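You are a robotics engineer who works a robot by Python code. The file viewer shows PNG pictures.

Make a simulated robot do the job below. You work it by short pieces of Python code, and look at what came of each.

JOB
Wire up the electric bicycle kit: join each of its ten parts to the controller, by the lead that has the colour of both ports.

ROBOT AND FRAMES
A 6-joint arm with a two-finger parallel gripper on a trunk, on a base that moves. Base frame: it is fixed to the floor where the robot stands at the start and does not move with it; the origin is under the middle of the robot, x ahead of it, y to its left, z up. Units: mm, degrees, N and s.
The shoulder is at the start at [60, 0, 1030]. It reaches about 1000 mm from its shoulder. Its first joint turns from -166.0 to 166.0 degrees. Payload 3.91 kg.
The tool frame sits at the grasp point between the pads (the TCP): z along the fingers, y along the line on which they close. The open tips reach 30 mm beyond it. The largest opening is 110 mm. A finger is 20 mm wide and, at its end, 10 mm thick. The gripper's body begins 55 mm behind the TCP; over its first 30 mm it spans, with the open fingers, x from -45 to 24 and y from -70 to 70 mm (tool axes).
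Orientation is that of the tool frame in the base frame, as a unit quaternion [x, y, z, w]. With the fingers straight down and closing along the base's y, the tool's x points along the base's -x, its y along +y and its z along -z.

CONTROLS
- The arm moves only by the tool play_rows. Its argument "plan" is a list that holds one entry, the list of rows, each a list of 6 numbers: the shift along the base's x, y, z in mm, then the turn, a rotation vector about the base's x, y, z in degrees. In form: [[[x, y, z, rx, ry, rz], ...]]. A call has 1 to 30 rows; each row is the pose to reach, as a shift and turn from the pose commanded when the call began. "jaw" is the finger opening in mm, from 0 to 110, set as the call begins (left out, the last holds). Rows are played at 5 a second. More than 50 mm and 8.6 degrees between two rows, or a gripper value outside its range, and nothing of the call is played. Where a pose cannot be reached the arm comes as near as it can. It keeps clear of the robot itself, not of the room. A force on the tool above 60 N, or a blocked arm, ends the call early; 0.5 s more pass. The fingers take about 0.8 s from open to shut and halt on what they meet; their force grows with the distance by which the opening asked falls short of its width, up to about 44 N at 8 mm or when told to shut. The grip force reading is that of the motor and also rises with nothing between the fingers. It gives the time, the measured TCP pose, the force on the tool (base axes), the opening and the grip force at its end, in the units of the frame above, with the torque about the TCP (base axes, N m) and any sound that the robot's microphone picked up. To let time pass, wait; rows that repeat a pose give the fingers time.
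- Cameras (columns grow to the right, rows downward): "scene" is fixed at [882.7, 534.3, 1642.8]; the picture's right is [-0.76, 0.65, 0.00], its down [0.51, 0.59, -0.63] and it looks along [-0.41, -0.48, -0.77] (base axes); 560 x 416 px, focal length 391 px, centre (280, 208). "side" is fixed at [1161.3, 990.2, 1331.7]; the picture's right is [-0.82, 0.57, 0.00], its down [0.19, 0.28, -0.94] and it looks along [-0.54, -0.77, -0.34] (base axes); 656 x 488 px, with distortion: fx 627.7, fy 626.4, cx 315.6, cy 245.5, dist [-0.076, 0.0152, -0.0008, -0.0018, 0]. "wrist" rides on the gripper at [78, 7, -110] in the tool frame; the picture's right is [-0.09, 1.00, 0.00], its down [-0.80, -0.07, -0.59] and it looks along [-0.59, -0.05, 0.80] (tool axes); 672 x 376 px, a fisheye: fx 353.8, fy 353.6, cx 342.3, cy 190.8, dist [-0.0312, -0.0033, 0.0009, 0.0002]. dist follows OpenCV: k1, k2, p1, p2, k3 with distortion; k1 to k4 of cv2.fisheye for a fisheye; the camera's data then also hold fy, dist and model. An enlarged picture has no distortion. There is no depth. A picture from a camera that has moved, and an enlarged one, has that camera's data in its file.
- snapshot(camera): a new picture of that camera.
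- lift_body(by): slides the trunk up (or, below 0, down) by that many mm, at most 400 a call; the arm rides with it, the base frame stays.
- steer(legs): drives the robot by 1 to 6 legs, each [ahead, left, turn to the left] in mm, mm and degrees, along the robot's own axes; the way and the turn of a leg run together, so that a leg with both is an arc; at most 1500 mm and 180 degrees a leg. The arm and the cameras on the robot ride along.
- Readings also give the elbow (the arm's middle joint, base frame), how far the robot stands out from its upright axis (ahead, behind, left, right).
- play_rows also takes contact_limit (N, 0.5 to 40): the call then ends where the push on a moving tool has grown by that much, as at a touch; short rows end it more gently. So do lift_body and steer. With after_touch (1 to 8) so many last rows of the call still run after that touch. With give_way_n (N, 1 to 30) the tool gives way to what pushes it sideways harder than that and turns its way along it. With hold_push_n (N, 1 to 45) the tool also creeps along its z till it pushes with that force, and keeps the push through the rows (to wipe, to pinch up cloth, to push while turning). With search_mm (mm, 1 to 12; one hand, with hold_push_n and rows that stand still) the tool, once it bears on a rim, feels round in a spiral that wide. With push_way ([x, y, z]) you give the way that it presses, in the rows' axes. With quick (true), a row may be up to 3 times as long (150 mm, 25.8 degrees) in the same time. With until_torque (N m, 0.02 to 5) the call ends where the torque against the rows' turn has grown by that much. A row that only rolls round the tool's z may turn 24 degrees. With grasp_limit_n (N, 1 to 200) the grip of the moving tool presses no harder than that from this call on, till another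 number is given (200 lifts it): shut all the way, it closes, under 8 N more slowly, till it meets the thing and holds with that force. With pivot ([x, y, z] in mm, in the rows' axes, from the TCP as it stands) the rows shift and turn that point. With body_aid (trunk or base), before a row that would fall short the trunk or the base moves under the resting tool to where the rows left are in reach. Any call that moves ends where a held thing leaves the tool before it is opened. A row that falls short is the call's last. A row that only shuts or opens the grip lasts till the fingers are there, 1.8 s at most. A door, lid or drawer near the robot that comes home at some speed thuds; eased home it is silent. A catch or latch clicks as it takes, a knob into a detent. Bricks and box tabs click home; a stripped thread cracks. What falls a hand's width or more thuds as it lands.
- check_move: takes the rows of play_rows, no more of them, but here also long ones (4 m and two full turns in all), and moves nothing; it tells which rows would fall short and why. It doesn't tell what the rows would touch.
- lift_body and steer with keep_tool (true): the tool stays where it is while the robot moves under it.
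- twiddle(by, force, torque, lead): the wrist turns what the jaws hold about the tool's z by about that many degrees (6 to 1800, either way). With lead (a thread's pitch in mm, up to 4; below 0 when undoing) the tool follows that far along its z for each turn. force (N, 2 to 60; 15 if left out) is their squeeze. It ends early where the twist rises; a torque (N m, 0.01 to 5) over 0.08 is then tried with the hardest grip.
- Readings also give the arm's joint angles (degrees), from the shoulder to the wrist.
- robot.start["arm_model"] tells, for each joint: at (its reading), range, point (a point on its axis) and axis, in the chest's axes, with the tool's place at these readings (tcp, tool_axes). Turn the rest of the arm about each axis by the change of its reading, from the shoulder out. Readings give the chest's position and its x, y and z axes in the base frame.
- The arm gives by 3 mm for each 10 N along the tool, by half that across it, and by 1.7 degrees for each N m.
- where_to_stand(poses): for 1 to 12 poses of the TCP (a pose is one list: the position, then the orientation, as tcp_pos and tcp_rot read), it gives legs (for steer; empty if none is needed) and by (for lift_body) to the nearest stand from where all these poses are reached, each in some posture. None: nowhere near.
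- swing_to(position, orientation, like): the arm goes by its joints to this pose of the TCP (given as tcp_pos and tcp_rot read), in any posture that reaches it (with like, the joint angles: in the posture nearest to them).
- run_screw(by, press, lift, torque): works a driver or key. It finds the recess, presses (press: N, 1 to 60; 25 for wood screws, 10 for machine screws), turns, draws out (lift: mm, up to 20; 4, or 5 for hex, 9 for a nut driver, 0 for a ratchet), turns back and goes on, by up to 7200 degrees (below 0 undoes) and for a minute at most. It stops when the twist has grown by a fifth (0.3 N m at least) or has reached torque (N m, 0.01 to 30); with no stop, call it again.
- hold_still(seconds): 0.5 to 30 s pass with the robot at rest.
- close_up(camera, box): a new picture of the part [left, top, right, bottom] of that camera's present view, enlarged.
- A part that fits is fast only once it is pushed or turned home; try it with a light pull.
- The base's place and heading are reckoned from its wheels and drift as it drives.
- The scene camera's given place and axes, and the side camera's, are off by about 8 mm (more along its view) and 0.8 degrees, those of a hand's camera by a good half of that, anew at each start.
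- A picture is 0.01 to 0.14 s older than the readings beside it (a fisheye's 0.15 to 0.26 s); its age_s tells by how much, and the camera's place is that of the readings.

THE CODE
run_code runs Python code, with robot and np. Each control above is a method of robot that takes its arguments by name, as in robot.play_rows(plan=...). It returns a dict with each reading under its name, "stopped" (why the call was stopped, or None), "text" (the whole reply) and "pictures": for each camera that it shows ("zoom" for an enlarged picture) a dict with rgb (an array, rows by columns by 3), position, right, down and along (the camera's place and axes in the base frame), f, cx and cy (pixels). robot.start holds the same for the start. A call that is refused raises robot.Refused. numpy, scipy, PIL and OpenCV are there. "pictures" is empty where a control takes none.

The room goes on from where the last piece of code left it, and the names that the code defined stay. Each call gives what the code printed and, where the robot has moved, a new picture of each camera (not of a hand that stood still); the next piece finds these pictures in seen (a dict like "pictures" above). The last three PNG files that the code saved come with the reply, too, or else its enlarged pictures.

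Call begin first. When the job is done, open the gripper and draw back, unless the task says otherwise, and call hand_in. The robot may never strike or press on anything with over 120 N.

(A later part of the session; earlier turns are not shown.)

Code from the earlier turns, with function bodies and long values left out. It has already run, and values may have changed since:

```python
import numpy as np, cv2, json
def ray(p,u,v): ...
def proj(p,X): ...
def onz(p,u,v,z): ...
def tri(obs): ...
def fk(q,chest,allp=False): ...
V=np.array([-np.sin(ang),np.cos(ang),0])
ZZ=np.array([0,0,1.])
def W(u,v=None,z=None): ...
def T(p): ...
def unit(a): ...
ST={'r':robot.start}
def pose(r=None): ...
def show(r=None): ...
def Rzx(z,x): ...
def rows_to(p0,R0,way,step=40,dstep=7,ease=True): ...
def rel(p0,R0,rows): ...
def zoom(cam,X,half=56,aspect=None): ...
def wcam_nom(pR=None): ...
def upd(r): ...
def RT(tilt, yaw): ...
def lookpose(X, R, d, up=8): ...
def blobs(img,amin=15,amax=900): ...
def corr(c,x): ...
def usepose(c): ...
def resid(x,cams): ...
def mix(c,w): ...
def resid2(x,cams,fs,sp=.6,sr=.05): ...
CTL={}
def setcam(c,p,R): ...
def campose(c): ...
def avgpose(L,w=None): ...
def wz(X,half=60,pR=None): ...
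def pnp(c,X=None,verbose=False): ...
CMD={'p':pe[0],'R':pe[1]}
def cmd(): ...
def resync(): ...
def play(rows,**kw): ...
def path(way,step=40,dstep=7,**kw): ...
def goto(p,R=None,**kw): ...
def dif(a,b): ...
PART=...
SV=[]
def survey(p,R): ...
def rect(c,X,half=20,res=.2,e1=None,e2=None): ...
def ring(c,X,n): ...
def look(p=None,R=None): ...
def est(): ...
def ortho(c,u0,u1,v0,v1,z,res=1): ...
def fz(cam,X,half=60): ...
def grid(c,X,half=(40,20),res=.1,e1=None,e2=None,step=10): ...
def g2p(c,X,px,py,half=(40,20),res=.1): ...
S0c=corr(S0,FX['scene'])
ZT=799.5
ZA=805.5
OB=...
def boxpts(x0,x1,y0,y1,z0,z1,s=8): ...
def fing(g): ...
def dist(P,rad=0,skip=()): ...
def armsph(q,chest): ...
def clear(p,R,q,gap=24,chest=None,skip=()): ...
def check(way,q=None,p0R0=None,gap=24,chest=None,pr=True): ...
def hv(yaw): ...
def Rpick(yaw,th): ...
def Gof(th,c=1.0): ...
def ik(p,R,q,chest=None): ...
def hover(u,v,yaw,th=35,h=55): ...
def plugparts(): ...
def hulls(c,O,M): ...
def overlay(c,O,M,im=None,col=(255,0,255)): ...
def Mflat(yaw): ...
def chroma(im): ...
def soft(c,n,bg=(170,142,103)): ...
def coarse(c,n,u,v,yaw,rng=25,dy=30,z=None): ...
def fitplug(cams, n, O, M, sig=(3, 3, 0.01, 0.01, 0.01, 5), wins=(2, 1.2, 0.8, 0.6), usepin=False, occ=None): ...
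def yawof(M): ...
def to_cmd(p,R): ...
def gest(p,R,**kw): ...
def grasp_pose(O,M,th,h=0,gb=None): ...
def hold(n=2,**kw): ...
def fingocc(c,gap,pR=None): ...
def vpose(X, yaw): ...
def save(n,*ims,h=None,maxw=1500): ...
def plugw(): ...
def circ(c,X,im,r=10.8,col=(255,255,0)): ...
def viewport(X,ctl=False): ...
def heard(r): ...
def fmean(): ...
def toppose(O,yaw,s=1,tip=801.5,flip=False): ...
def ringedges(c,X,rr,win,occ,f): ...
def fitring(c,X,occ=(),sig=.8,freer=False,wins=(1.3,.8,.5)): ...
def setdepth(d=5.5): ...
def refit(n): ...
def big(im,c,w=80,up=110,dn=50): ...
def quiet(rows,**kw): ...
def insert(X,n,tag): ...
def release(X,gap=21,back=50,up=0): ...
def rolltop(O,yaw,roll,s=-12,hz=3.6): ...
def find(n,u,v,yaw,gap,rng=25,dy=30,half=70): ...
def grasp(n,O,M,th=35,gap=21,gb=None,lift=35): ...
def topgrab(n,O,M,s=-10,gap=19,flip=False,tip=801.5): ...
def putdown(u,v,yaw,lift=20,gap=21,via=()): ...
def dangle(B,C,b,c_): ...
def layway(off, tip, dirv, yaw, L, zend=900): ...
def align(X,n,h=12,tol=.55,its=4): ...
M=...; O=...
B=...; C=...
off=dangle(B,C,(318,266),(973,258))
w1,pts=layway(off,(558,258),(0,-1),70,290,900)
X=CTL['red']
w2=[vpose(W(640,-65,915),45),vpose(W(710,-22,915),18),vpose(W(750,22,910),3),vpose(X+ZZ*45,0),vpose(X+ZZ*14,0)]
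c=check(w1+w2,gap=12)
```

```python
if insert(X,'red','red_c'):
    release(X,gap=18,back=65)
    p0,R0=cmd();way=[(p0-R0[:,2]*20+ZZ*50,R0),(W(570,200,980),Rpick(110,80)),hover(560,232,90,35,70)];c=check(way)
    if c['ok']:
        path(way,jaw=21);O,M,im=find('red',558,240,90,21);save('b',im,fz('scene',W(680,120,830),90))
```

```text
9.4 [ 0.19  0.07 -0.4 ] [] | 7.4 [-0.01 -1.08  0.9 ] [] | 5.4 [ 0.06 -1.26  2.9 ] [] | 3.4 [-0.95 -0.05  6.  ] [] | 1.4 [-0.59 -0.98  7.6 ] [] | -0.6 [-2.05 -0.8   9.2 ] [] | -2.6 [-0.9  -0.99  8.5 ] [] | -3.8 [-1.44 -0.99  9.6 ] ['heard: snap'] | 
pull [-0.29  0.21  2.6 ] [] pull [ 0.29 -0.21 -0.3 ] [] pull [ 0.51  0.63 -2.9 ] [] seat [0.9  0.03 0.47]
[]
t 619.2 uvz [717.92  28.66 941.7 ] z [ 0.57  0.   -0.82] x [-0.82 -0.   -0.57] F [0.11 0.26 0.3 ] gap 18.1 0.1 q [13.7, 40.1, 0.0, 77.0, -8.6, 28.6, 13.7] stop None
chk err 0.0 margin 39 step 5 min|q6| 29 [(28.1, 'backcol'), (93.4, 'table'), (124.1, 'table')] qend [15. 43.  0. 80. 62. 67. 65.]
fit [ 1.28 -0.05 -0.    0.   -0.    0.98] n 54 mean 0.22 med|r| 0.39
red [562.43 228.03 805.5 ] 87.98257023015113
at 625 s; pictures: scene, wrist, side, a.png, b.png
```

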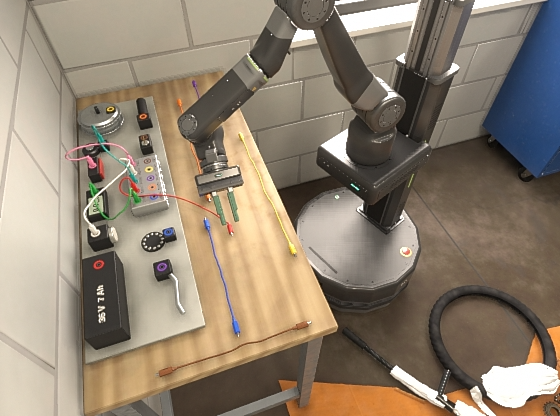

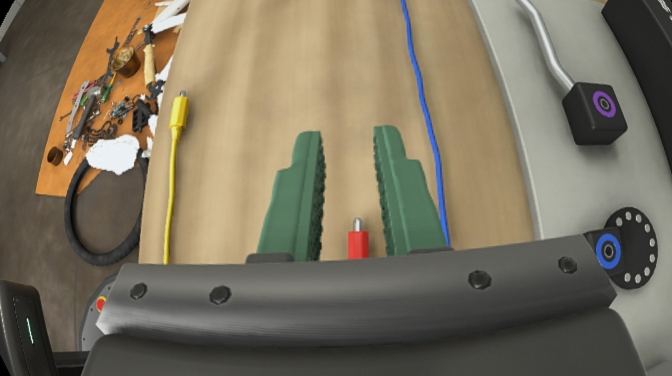

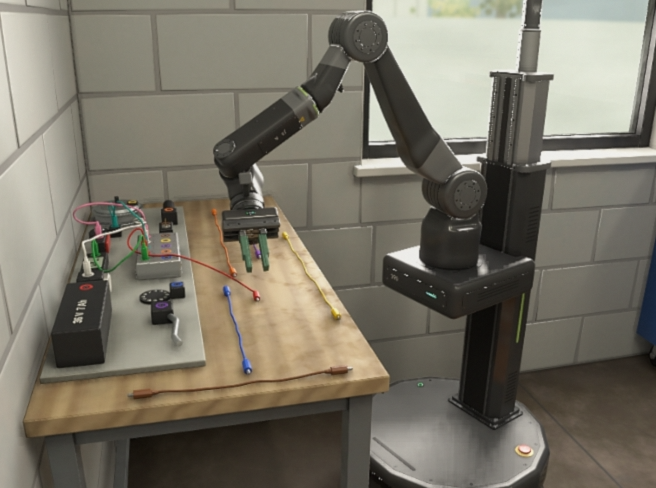

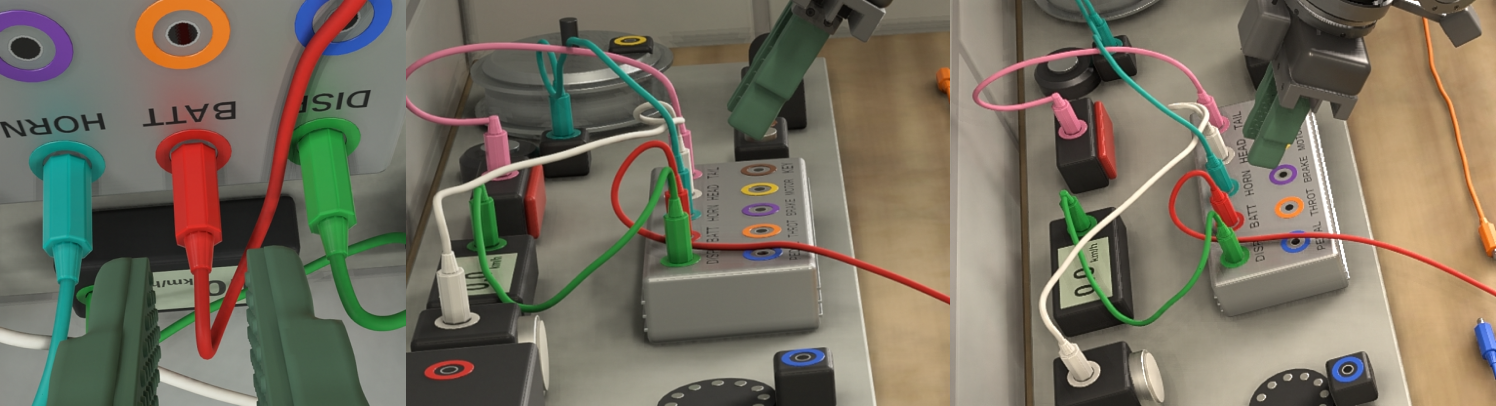

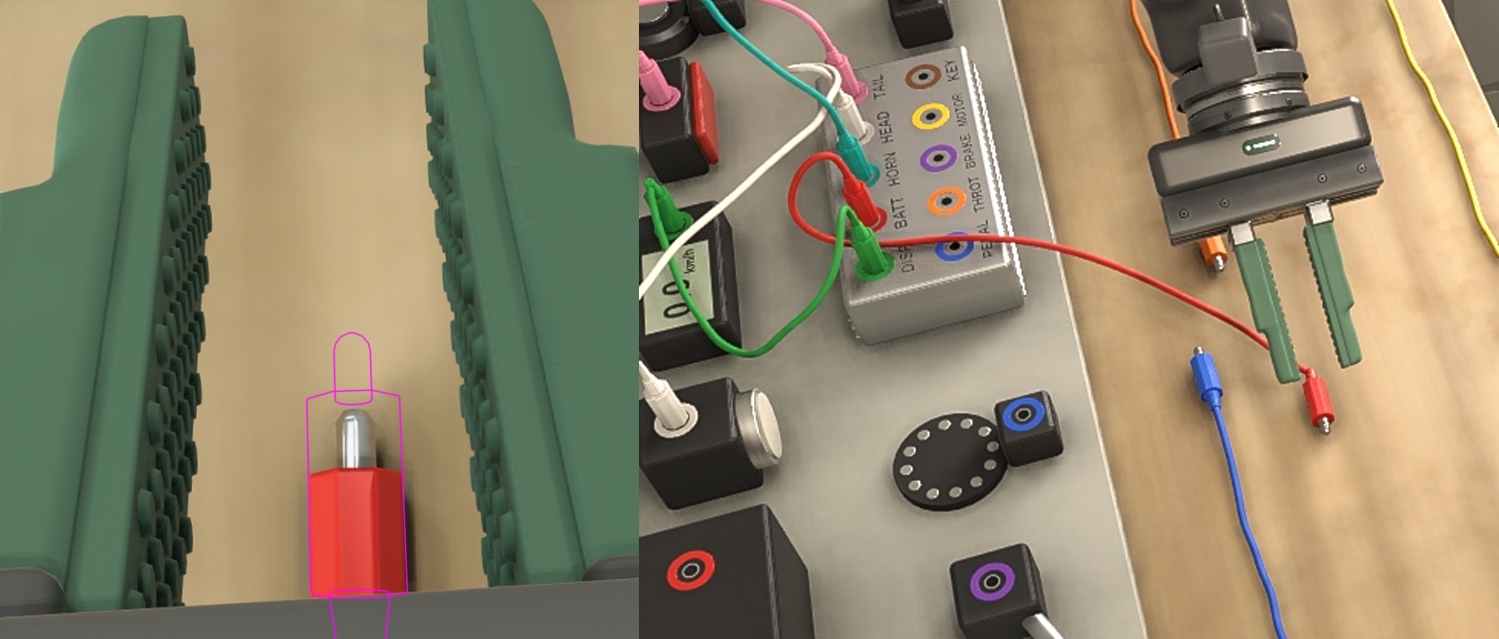

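```python
path([hover(562,198,88,35,50)],step=20);O,M,im=find('red',562,205,88,21,rng=15);save('b',im)
if abs(T(O)[1]-216)<4: grasp('red',O,M)
```

```text
fit [-1.15 -0.11  0.    0.    0.   -0.69] n 116 mean -0.13 med|r| 0.29
red [562.54 217.34 805.5 ] 87.30790592739486
chk err 0.1 margin 48 step 3 min|q6| 64 [(2.1, 'table'), (24.3, 'table'), (55.1, 'table')] qend [19. 50.  0. 82. 65. 64. 56.]
fit [1.33 0.06 0.   0.   0.   0.01] n 121 mean -0.29 med|r| 0.43
STOPPED stopped in row 7: the force on the tool changed by as much a
corner z 800.4 F [ 0.46 -0.36 -0.8 ]
fit [-1.22  1.27  0.42  0.    0.    0.11] n 119 mean -0.06 med|r| 0.25
in hand before [ 2.98 -0.39 39.37] [ 0.58 -0.    0.82] depth 5.22
gap 11.1 44.2
t 633.6 uvz [559.42 183.73 861.6 ] z [ 0.04  0.82 -0.58] x [0.03 0.57 0.82] F [-1.1  -0.21  0.4 ] gap 11.1 43.7 q [18.5, 45.9, 0.0, 81.7, 63.4, 65.5, 59.9] stop None
fit [ 0.32 -0.08 -0.   -0.   -0.    0.14] n 36 mean 0.47 med|r| 0.54
IH [ 3.4   0.18 39.47] [ 0.58 -0.    0.82] depth 5.50
at 634 s; pictures: scene, wrist, side, b.png, a.png
```

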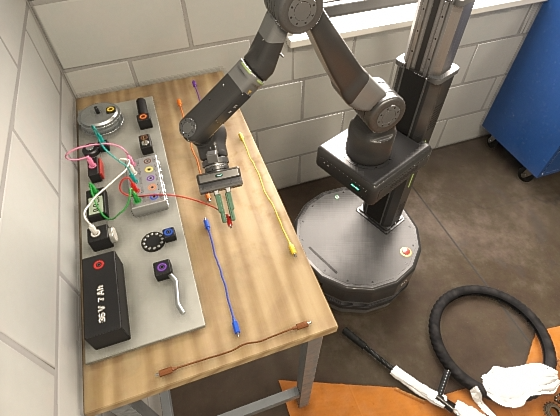

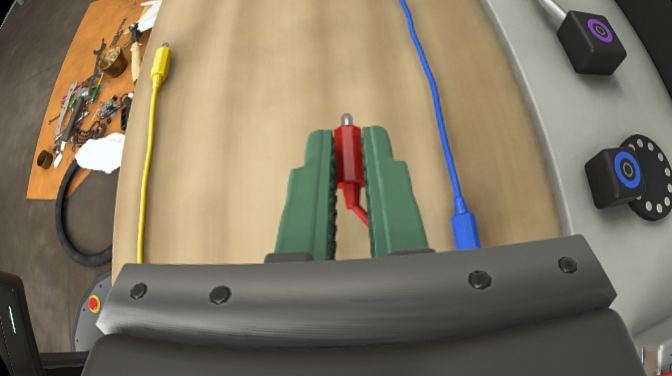

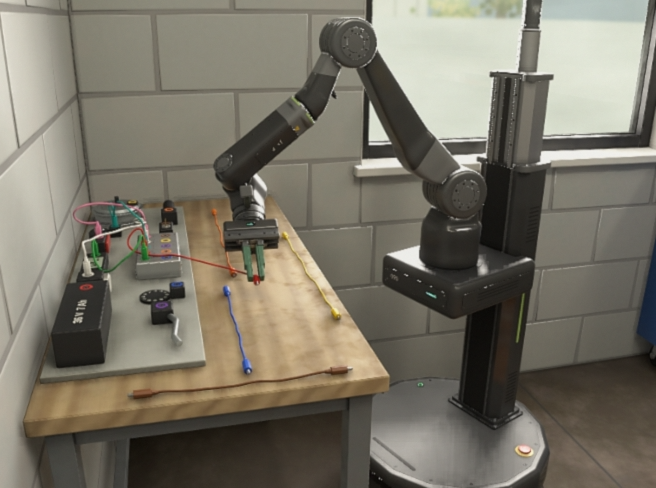

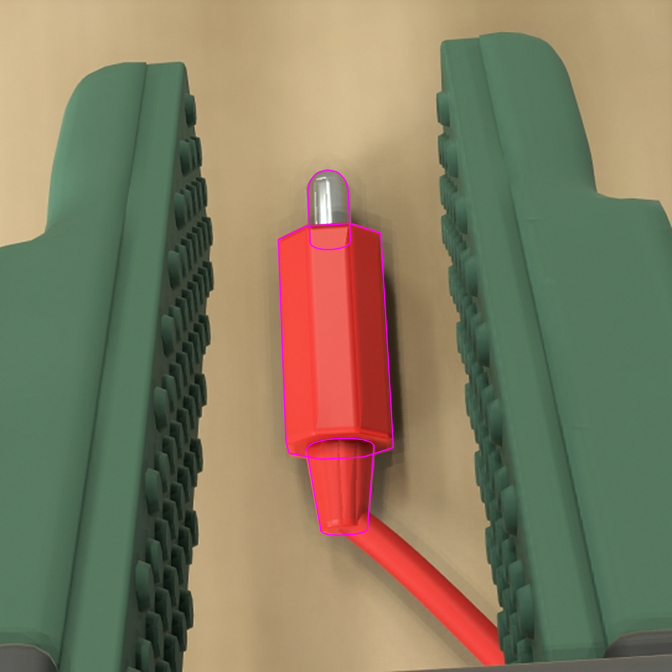

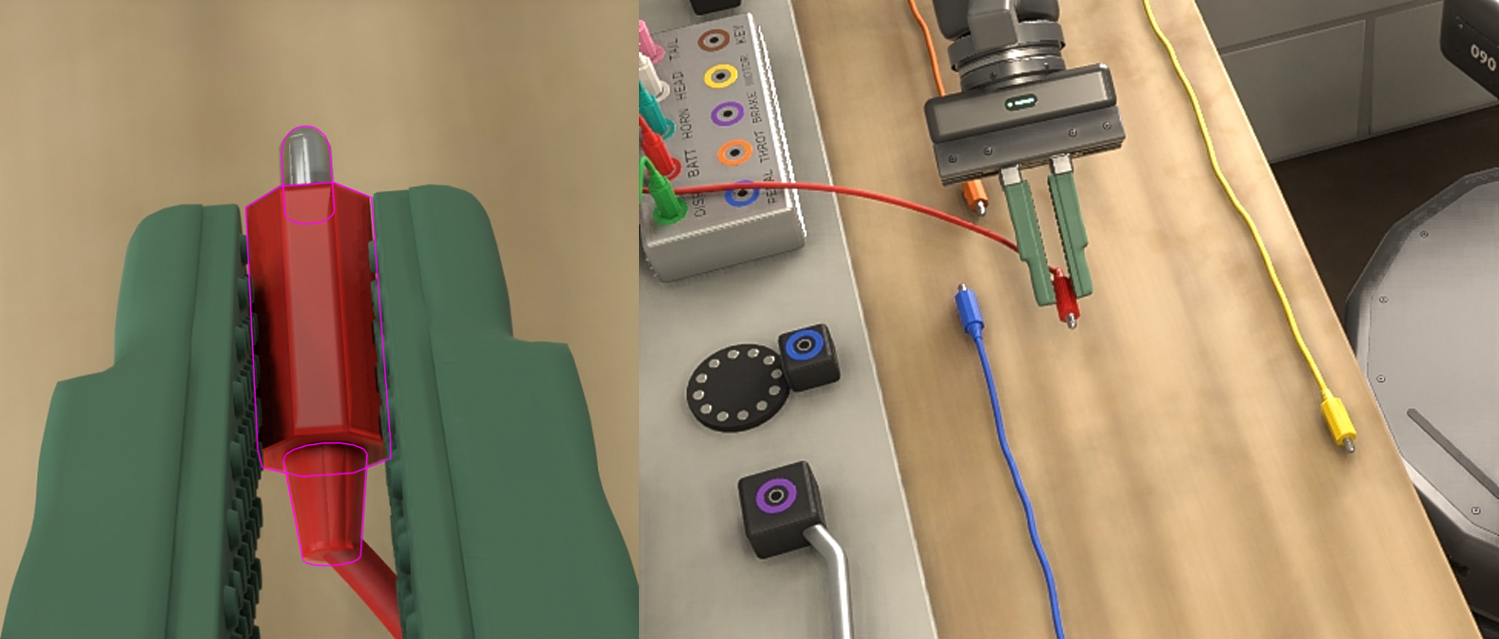

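```python
X=PART['red']
way=[vpose(W(620,170,940),-70),vpose(W(705,85,1070),-35),vpose(W(785,50,1120),-10),vpose(W(845,130,1075),-12),vpose(W(868,238,985),-12),vpose(X+ZZ*55,-12),vpose(X+ZZ*14,-12)]
c=check(way,gap=12)
if c['ok']:
    path(way[:3],step=16,dstep=6);show();B=fz('side',W(780,50,980),140);path(way[3:-1],step=14,contact_limit=4);show();save('b',B,fz('side',W(830,130,920),110))
    if not ST['r']['stopped']: path(way[-1:],step=7,contact_limit=4);show();align(X,'red')
```

```text
chk err 0.0 margin 24 step 6 min|q6| 55 [(17.5, 'batt'), (68.1, 'table'), (100.9, 'table')] qend [ -4.  67.   0.  32. -25.  55.  47.]
t 641.6 uvz [ 764.97   52.27 1153.3 ] z [ 0.56 -0.11 -0.82] x [-0.81  0.15 -0.57] F [ 0.57 -0.1  -1.1 ] gap 11.1 44.5 q [10.1, 38.6, 0.0, 45.0, -13.6, 64.0, 23.9] stop None
t 654.9 uvz [854.66 254.92 964.1 ] z [ 0.56 -0.12 -0.82] x [-0.8   0.17 -0.57] F [-0.45  0.04  0.6 ] gap 11.1 44.2 q [-4.1, 65.0, 0.0, 27.9, -23.6, 60.4, 44.5] stop None
t 657.2 uvz [854.81 255.62 925.9 ] z [ 0.56 -0.12 -0.82] x [-0.8   0.17 -0.57] F [-0.02 -0.22  0.  ] gap 11.1 44.8 q [-4.1, 66.3, 0.0, 31.9, -25.0, 55.5, 47.0] stop None
ring shift [ 0.44 -1.17  0.8 ] bias [ 0.07 -0.    0.  ] n 157 med 0.32
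err [-0.92 -1.57 13.32] axis [-0.01 -0.   -1.  ]
ring shift [-0.14 -0.84  0.61] bias [ 0.02 -0.    0.  ] n 156 med 0.40
err [ 0.01 -0.85 11.82] axis [-0.01 -0.   -1.  ]
ring shift [ 0.77 -0.41  0.7 ] bias [ 0.02 -0.    0.  ] n 155 med 0.37
err [ 0.12 -0.09 11.71] axis [-0.01 -0.   -1.  ]
at 660 s; pictures: scene, wrist, side, b.png, a.png
```

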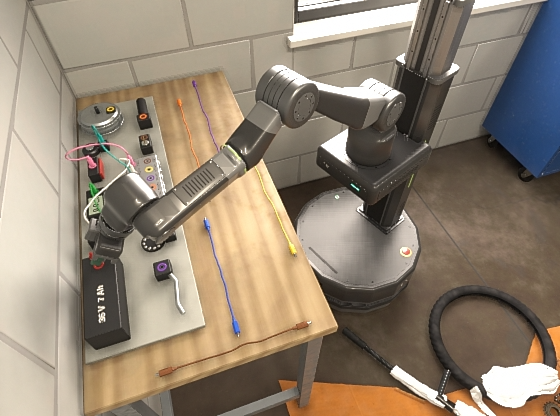

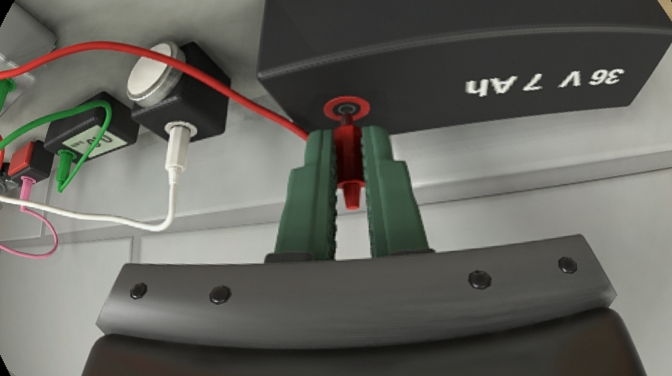

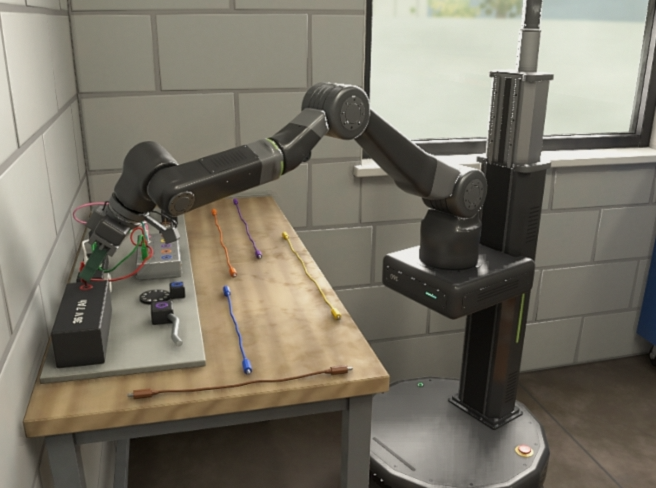

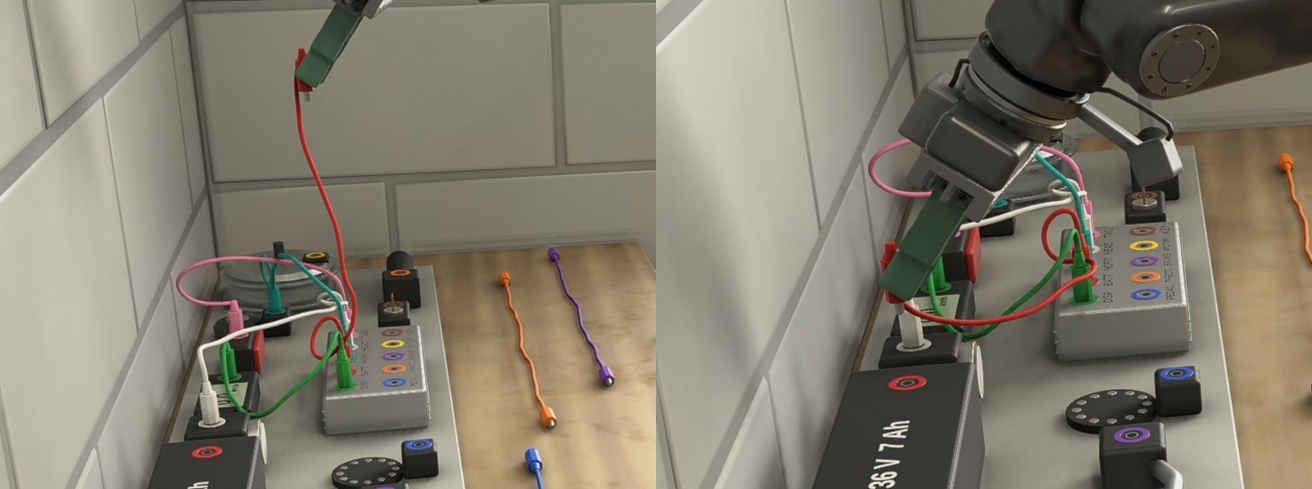

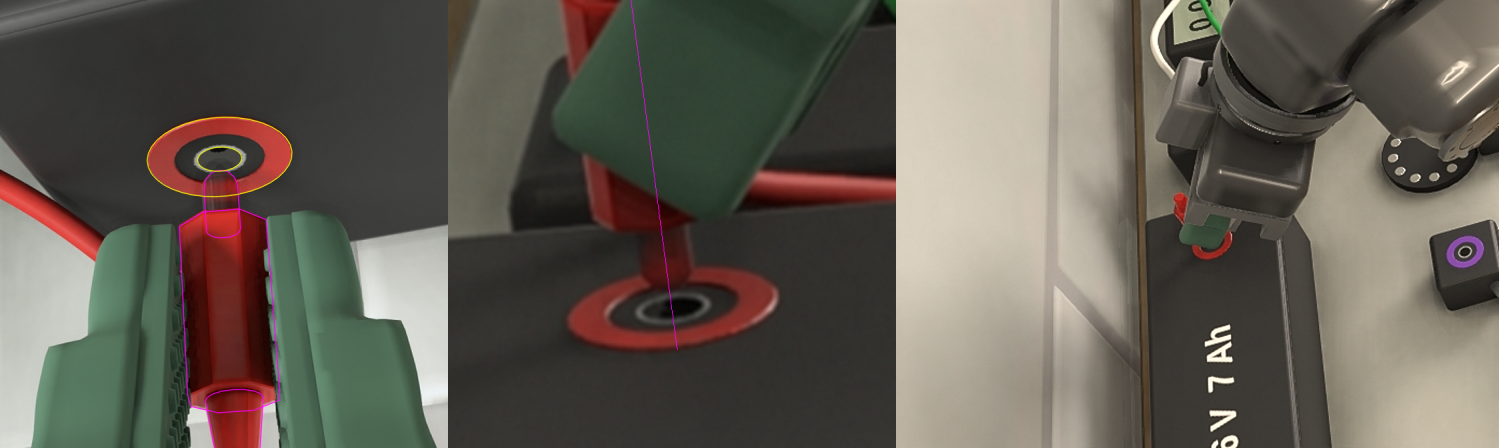

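```python
if insert(X,'red','red_p'):
    release(X,gap=20,back=70)
    p0,R0=cmd();way=[(p0-R0[:,2]*30+ZZ*40,R0),(W(560,440,1000),RT(0,60))];c=check(way)
    if c['ok']:
        path(way,jaw=21);upd(robot.hold_still(seconds=.5));s=look()
        save('b',s,fz('scene',W(780,120,850),80))
        print(T(onz(S0c,311,323,ZA)),T(onz(S0c,159,373,ZA)))
```

```text
9.7 [ 0.93 -0.18 -0.1 ] [] | 7.7 [ 1.57 -1.    0.8 ] [] | 5.7 [ 1.11 -0.1   3.8 ] [] | 3.7 [ 1.62 -0.02  5.9 ] [] | 1.7 [ 0.59 -0.41  6.9 ] [] | -0.3 [0.5  0.09 8.6 ] [] | -2.3 [ 0.36 -0.93  9.3 ] [] | -3.5 [-0.04 -0.45 11.  ] [] | -4.7 [-0.04 -0.45  9.2 ] ['heard: snap'] | 
pull [ 0.87 -0.31  3.8 ] [] pull [1.25 0.92 1.5 ] [] pull [ 0.74 -0.25  0.  ] [] pull [1.57 0.93 0.5 ] [] pull [ 1.22  1.01 -2.5 ] [] seat [ 0.58 -0.19  1.82]
[]
t 676.0 uvz [815.35 264.99 970.6 ] z [ 0.56 -0.12 -0.82] x [-0.8   0.17 -0.57] F [-0.66  0.6   0.5 ] gap 20.2 0.1 q [-6.2, 58.7, 0.0, 39.9, -26.0, 56.0, 49.5] stop None
chk err 0.0 margin 27 step 4 min|q6| 56 [(63.5, 'plug_red_p'), (121.9, 'wall'), (155.7, 'wall')] qend [-24.  49.   0.  43.  -0.  88. -14.]
[454.4  513.62 805.5 ] [791.5  510.56 805.5 ]
at 680 s; pictures: scene, wrist, side, a.png, b.png
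```

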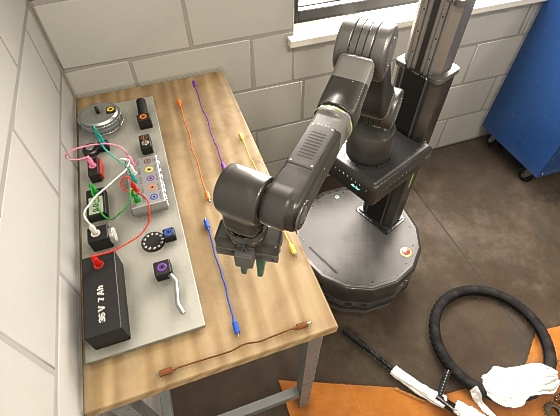

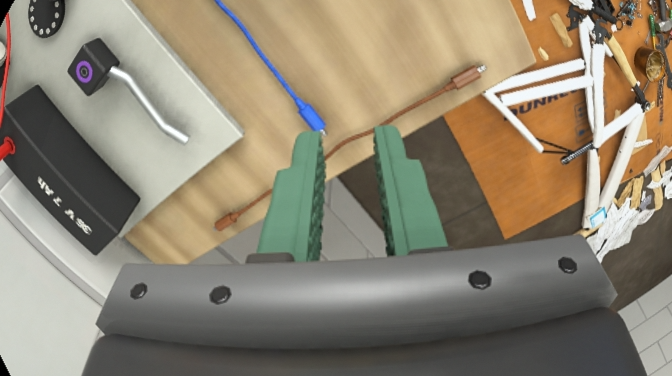

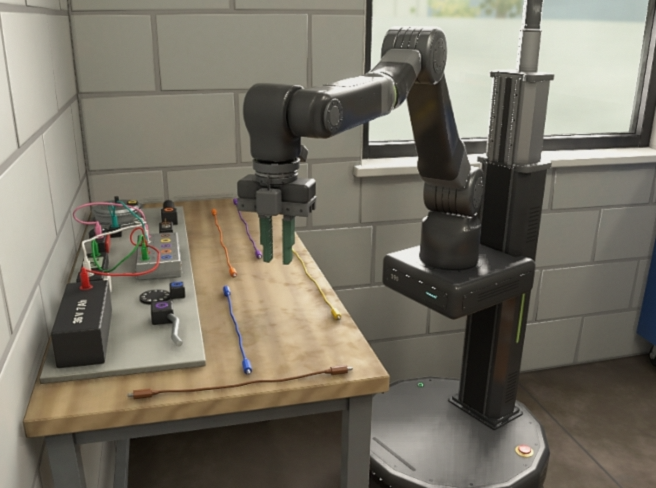

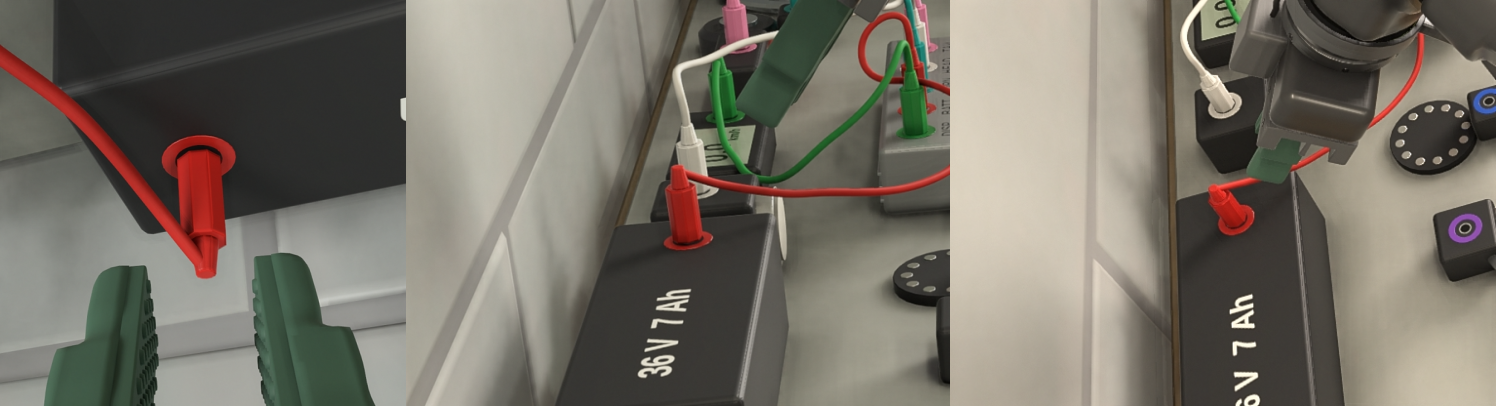

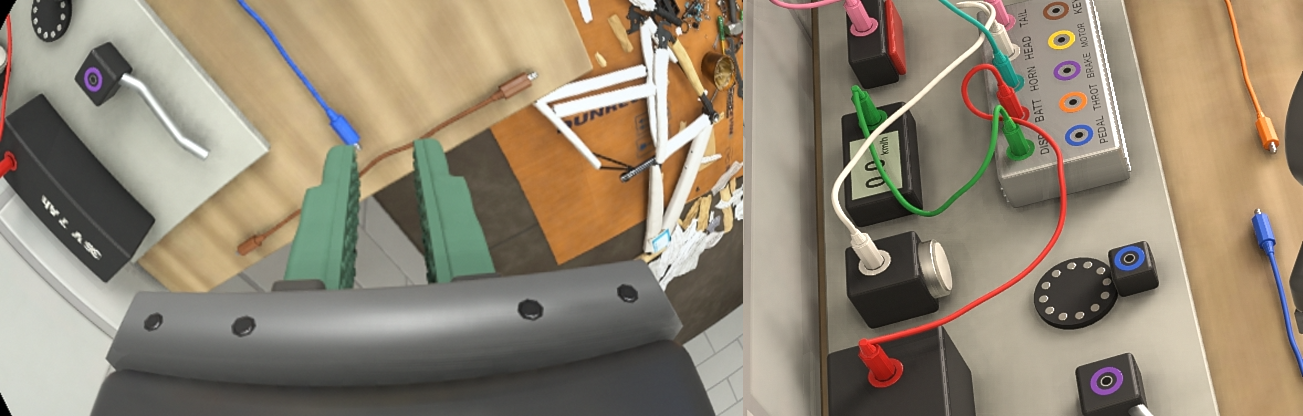

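```python
kc=[SV[i]['brown'] for i in(0,1,3)]
save('a',np.concatenate([grid(c,W(728,-180,855),(30,20),.1,-V,-ZZ,5) for c in kc],1))
ims=[grid(c,W(u,-180,855),(30,20),.12,-V,-ZZ,5) for u in(726,729,732) for c in kc[:2]]
save('b',np.concatenate([np.concatenate(ims[0::2],1),np.concatenate(ims[1::2],1)],0))
O,M,im=find('brown',476,513,180,21,half=56);save('c',im)
for th in(44,48,52):
    way=[(W(490,500,930),Rpick(170,90)),grasp_pose(O,M,th,45),grasp_pose(O,M,th,0)];c=check(way)
```

```text
fit [  0.4   -4.87   0.    -0.     0.   -27.12] n 52 mean -0.12 med|r| 0.27
brown [468.55 542.16 805.5 ] 179.87512913426767
chk err 0.1 margin -11 step 6 min|q6| 78 [(1.0, 'table'), (37.6, 'table'), (71.9, 'table')] qend [-24.  84.   0.   4.  37. 122.  57.]
chk err 0.1 margin -6 step 6 min|q6| 78 [(1.0, 'table'), (43.7, 'table'), (78.9, 'table')] qend [-25.  81.   0.   9.  33. 118.  54.]
chk err 0.1 margin -2 step 5 min|q6| 78 [(1.0, 'table'), (49.6, 'table'), (85.4, 'table')] qend [-26.  78.   0.  14.  29. 113.  52.]
at 681 s; pictures: scene, wrist, side, a.png, b.png, c.png
```

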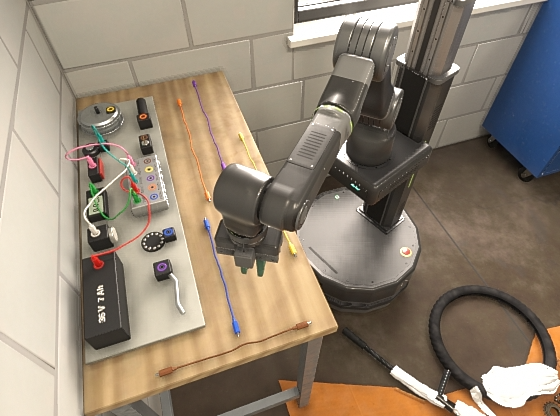

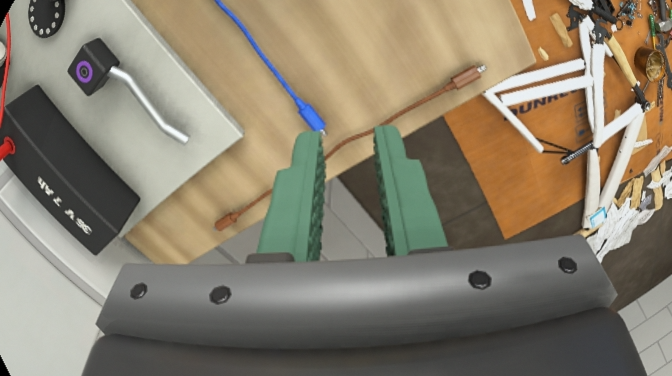

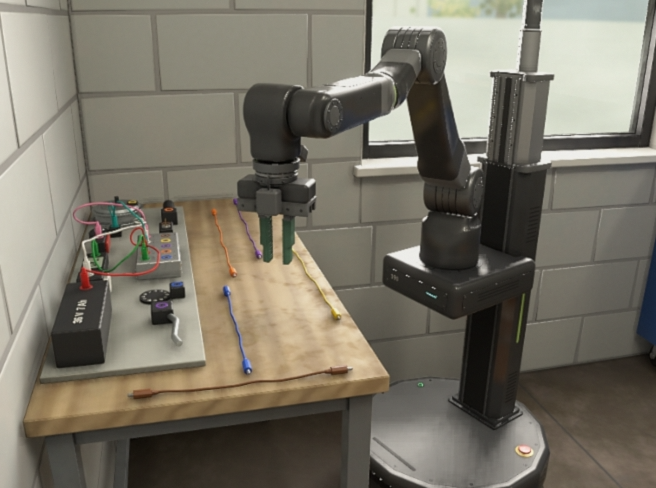

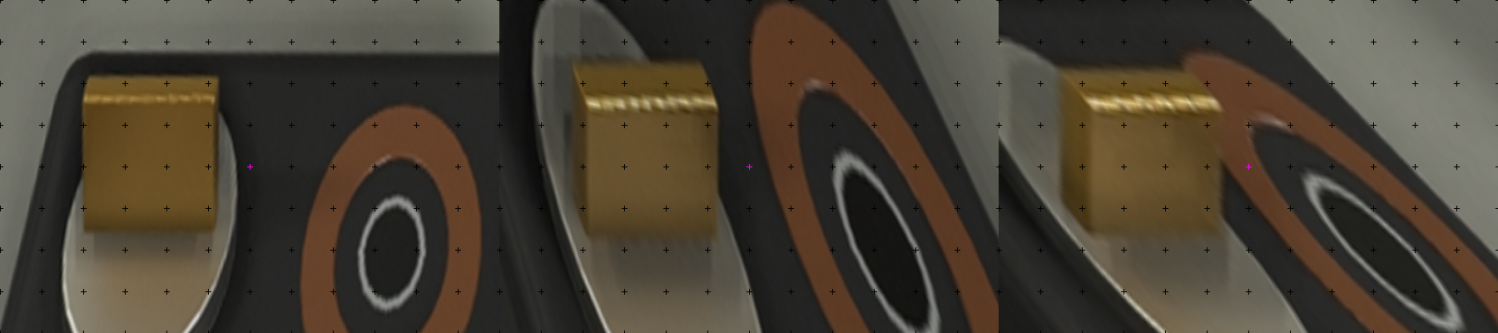

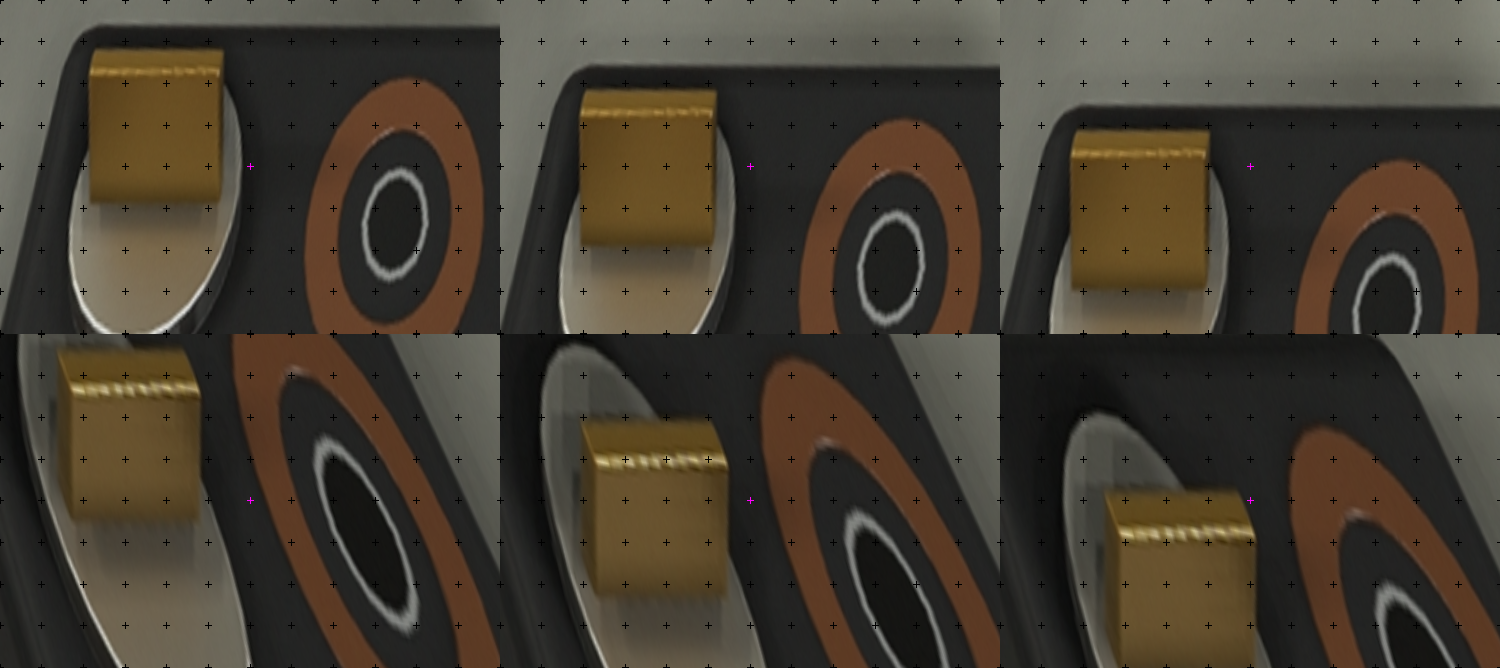

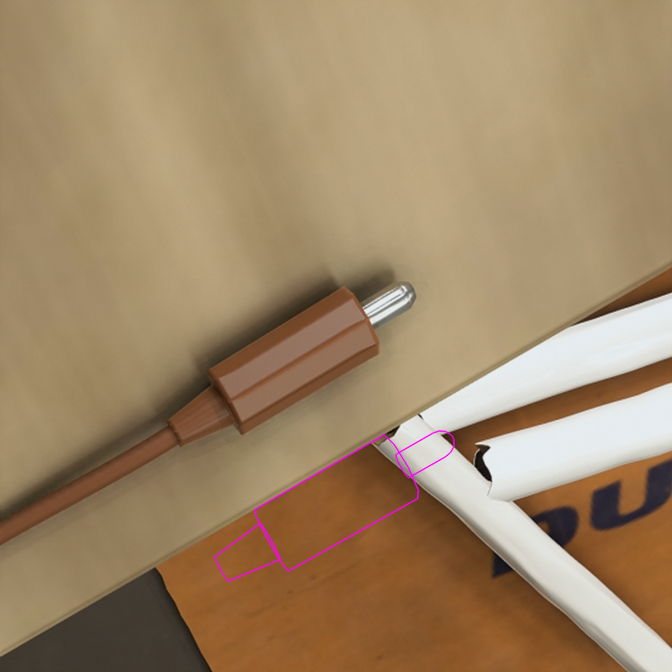

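```python
OB['key']=(726,732,-177,-159,0,864)
A=wz(W(476,513,ZA),56,est());O,M=coarse(A,'brown',476,513,180,4,6);O,M=fitplug([A],'brown',O,M);print(T(O),yawof(M));im=overlay(A,O,M)
p,R=toppose(O,yawof(M),-12)
way=[(p+ZZ*60,R)];c=check(way)
if c['ok'] and abs(T(O)[1]-513)<4:
    path(way,jaw=21)
    if topgrab('brown',O,M,s=-12,gap=20):
        p0,R0=cmd()
        way=[(p0+ZZ*30,R0),(W(440,508,930),R0),(W(440,495,1060),R0),(W(450,430,1150),Rpick(165,85)),(W(530,100,1160),Rpick(110,85)),(W(555,-130,1150),Rpick(90,90))];c=check(way,gap=12)
        if c['ok']:
            path(way,step=20,dstep=5);upd(robot.hold_still(seconds=4));look();show()
            B=fz('side',W(555,-210,870),110);C=fz('scene',W(555,-210,870),94);save('a',B,C,h=488)
save('b',im)
```

```text
fit [ 3.24 -2.71 -0.    0.   -0.   -3.42] n 128 mean 1.52 med|r| 1.33
[464.9  511.04 805.5 ] -177.41578182490895
chk err 0.1 margin 27 step 5 min|q6| 73 [(62.0, 'table'), (147.0, 'table'), (173.0, 'table')] qend [-34.  53.   0.  54.  -0.  73.  53.]
chk err 0.0 margin 42 step 4 min|q6| 57 [(-9.2, 'table'), (-1.5, 'table'), (24.5, 'table')] qend [-44.  67.   0.  56.  -0.  57. 120.]
not ok
at 683 s; pictures: scene, wrist, side, b.png
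```

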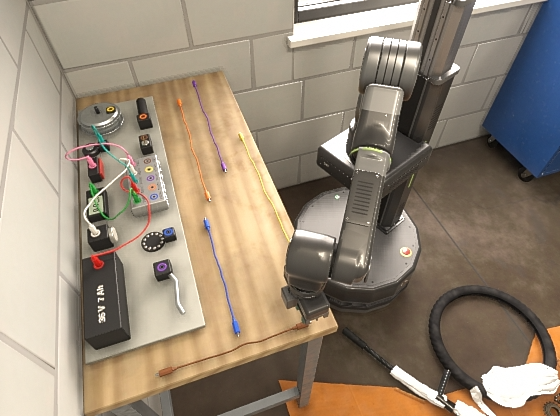

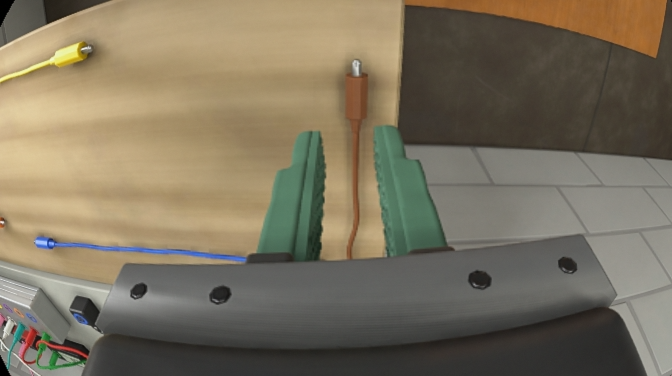

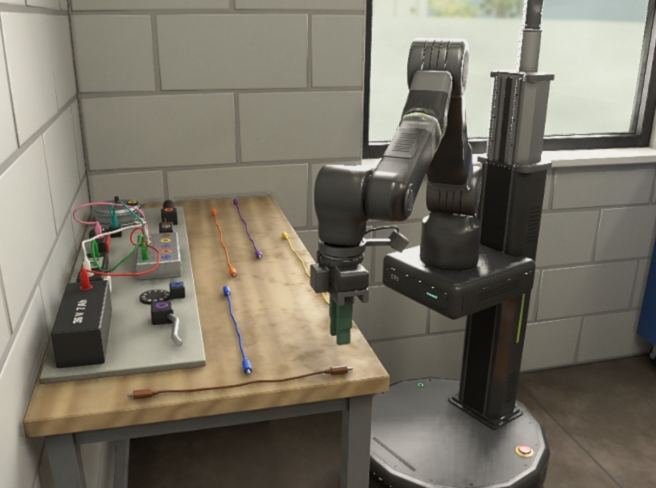

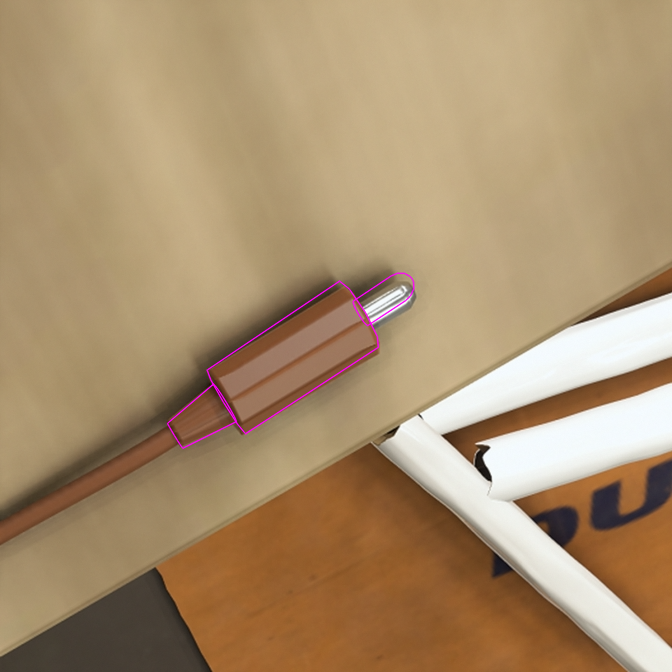

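```python
_look=look
def look(p=None,R=None):
    s=_look(p,R);ST['cmd_at']=cmd();return s
def to_cmd(p,R):
    if 'cmd_at' not in ST or np.abs(dif(ST['cmd_at'],cmd())).max()>1e-6: look()
    pe,Re=est();pc,Rc=cmd();return pc+(p-pe),R@Re.T@Rc
O,M,im=find('brown',477,512,180,21,rng=5,dy=6);save('b',im)
if abs(T(O)[1]-512)<4 and topgrab('brown',O,M,s=-12,gap=20):
    p0,R0=cmd()
    way=[(p0+ZZ*30,R0),(W(440,508,930),R0),(W(440,495,1060),R0),(W(450,430,1150),Rpick(165,90)),(W(530,100,1160),Rpick(110,90)),(W(555,-130,1150),Rpick(90,90))];c=check(way,gap=12)
    if c['ok']:
        path(way,step=20,dstep=5);upd(robot.hold_still(seconds=4));look();show()
        B=fz('side',W(555,-210,870),110);C=fz('scene',W(555,-210,870),94);save('a',B,C,h=488)
```

```text
fit [ 0.95 -0.01 -0.    0.   -0.   -0.02] n 114 mean 0.12 med|r| 0.22
brown [465.05 512.01 805.5 ] 179.97991785512957
chk err 0.0 margin 42 step 2 min|q6| 66 [(2.5, 'table'), (87.3, 'table'), (113.6, 'table')] qend [-34.  57.   0.  57.   0.  66.  55.]
fit [ 0.8  -1.45 -0.    0.   -0.   -0.01] n 102 mean 0.36 med|r| 0.46
t 686.9 uvz [476.21 513.57 831.8 ] z [-0. -0. -1.] x [-1. -0.  0.] F [-0.15 -0.17 -0.4 ] gap 20.3 0.1 q [-34.0, 56.7, 0.0, 56.8, -0.1, 66.6, 55.1] stop None
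gap 11.1 43.8
chk err 0.0 margin 14 step 3 min|q6| 66 [(18.2, 'table'), (102.9, 'table'), (129.3, 'table')] qend [31. 27.  0. 55. -0. 98. 80.]
t 703.4 uvz [ 556.1  -134.29 1149.1 ] z [-0. -0. -1.] x [-0.  1. -0.] F [-0.59  0.41 -0.2 ] gap 11.1 44.0 q [31.3, 27.5, 0.0, 54.5, -0.2, 98.1, 79.8] stop None
at 703 s; pictures: scene, wrist, side, b.png, a.png
```

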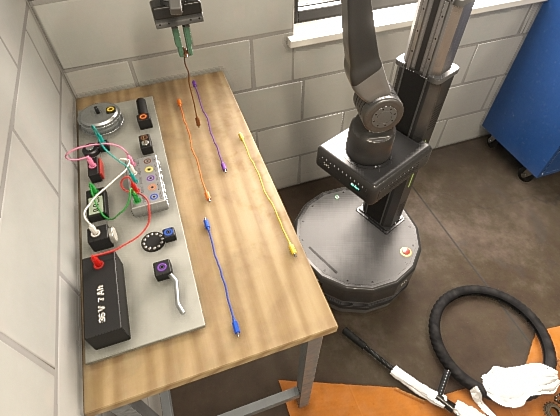

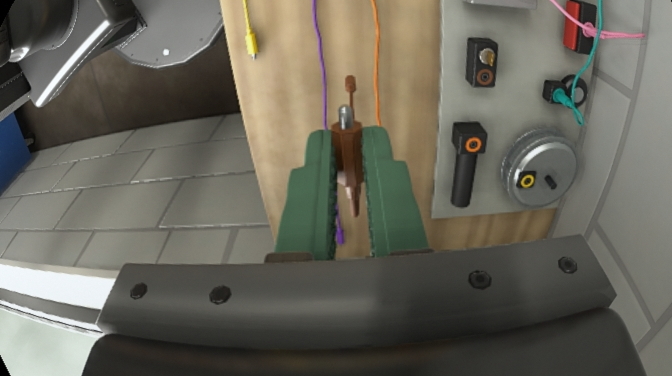

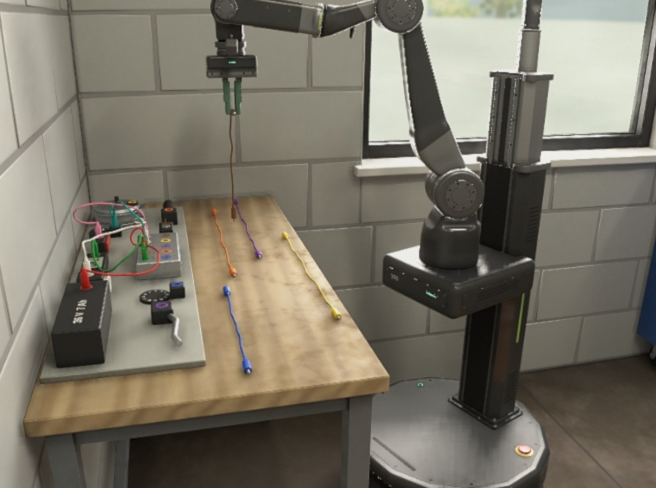

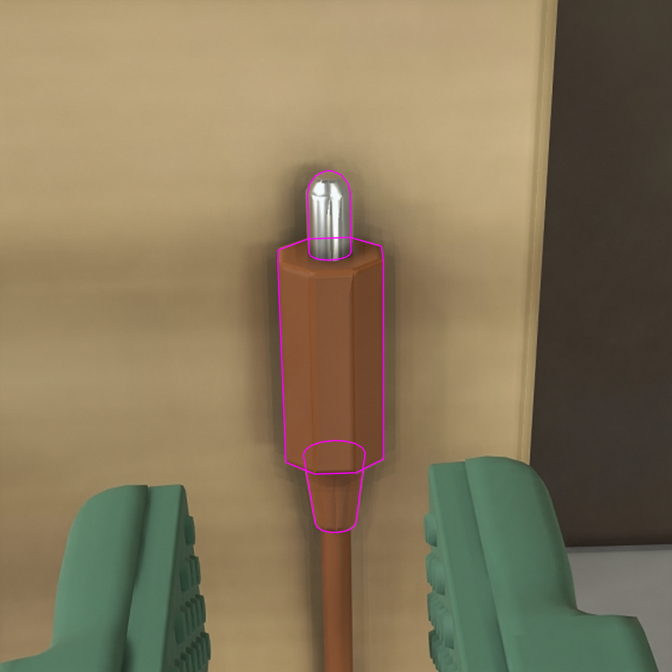

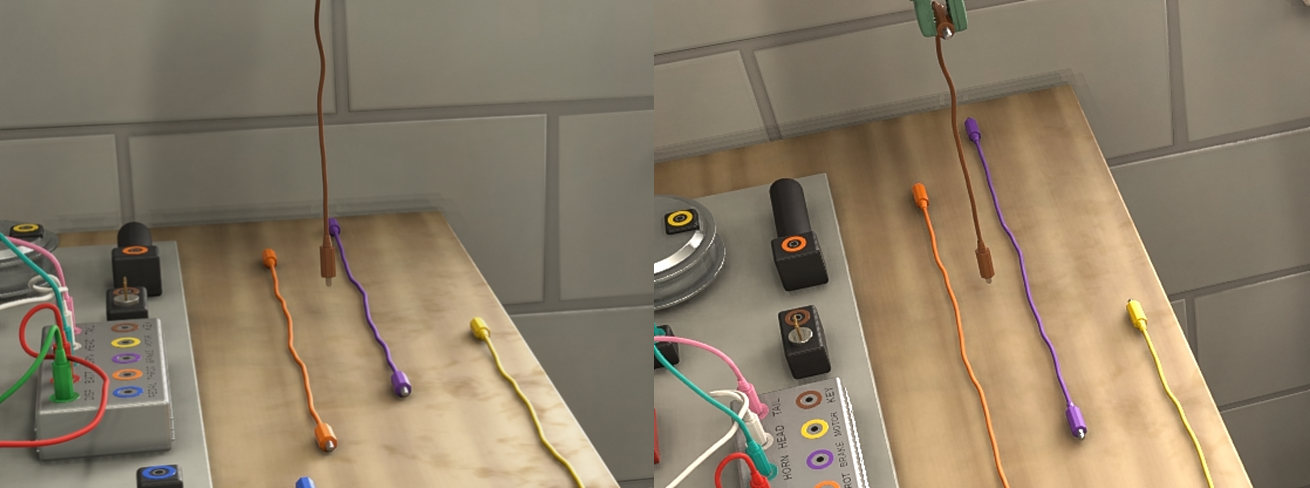

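```python
print('cmd-est',dif(cmd(),est()),ST['r']['robot x, y, heading'])
CMD['p'],CMD['R']=est()[0].copy(),est()[1].copy()
k=C['rgb'].shape[0]/488;Xd,e=tri([(B,329,287),(C,(989-654)*k,285*k)]);off=T(Xd-est()[0]);print(T(Xd),e,off)
Hh=ZT-off[2];R=Rpick(90,90);u0=553-off[0];v0=-205-off[1]
way=[(W(u0,v0,Hh+25),R),(W(u0,v0+3,Hh+2),R),(W(u0,v0+35,Hh-14),R),(W(u0,v0+90,Hh-55),R),(W(u0,v0+150,Hh-120),R),(W(u0,v0+205,Hh-205),R),(W(550,112,855),R)]
c=check(way,gap=12)
if c['ok']:
    path(way[:1],step=12,dstep=4);upd(robot.hold_still(seconds=2));path(way[1:],step=12)
    if putdown(550,124,90,lift=5):
        way=[hover(550,106,90,35,55)];c=check(way);path(way,step=25);O,M,im=find('brown',550,112,90,21,rng=10,dy=12)
        save('a',im,fz('scene',W(560,-60,820),90))
```

```text
cmd-est [-0.59  4.11  0.66  0.15 -0.13 -0.08] [0.8, -0.2, -0.1]
[ 558.38 -191.86  837.81] [0.01 0.01] [   2.79  -57.74 -311.53]
chk err 0.0 margin 17 step 2 min|q6| 54 [(25.5, 'table'), (98.8, 'ctl'), (136.5, 'table')] qend [  3.  40.   0.  86.  -0.  54. 108.]
chk err 0.0 margin 61 step 2 min|q6| 51 [(7.0, 'table'), (89.2, 'ctl'), (118.0, 'table')] qend [  3.  41.   0.  87.  -0.  52. 108.]
STOPPED stopped in row 7: the force on the tool changed by as much a
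t 719.0 uvz [551.17 112.64 831.4 ] z [-0. -0. -1.] x [ 0.01  1.   -0.  ] F [-1.06  0.23  2.8 ] gap 11.1 43.8 q [3.4, 42.0, 0.0, 87.1, -0.1, 51.0, 108.1] stop stopped in row 7: the force on the tool changed by as much as was asked; the commanded pose now lies on the row's line, as far along as the tool got
chk err 0.0 margin 39 step 5 min|q6| 56 [(46.7, 'table'), (78.4, 'table'), (109.1, 'table')] qend [28. 45.  0. 80. 57. 76. 57.]
fit [ 0.1  -0.14 -0.    0.    0.   -0.35] n 120 mean 0.15 med|r| 0.58
brown [550.64 125.1  805.5 ] 89.65002862307674
at 724 s; pictures: scene, wrist, side, a.png
```

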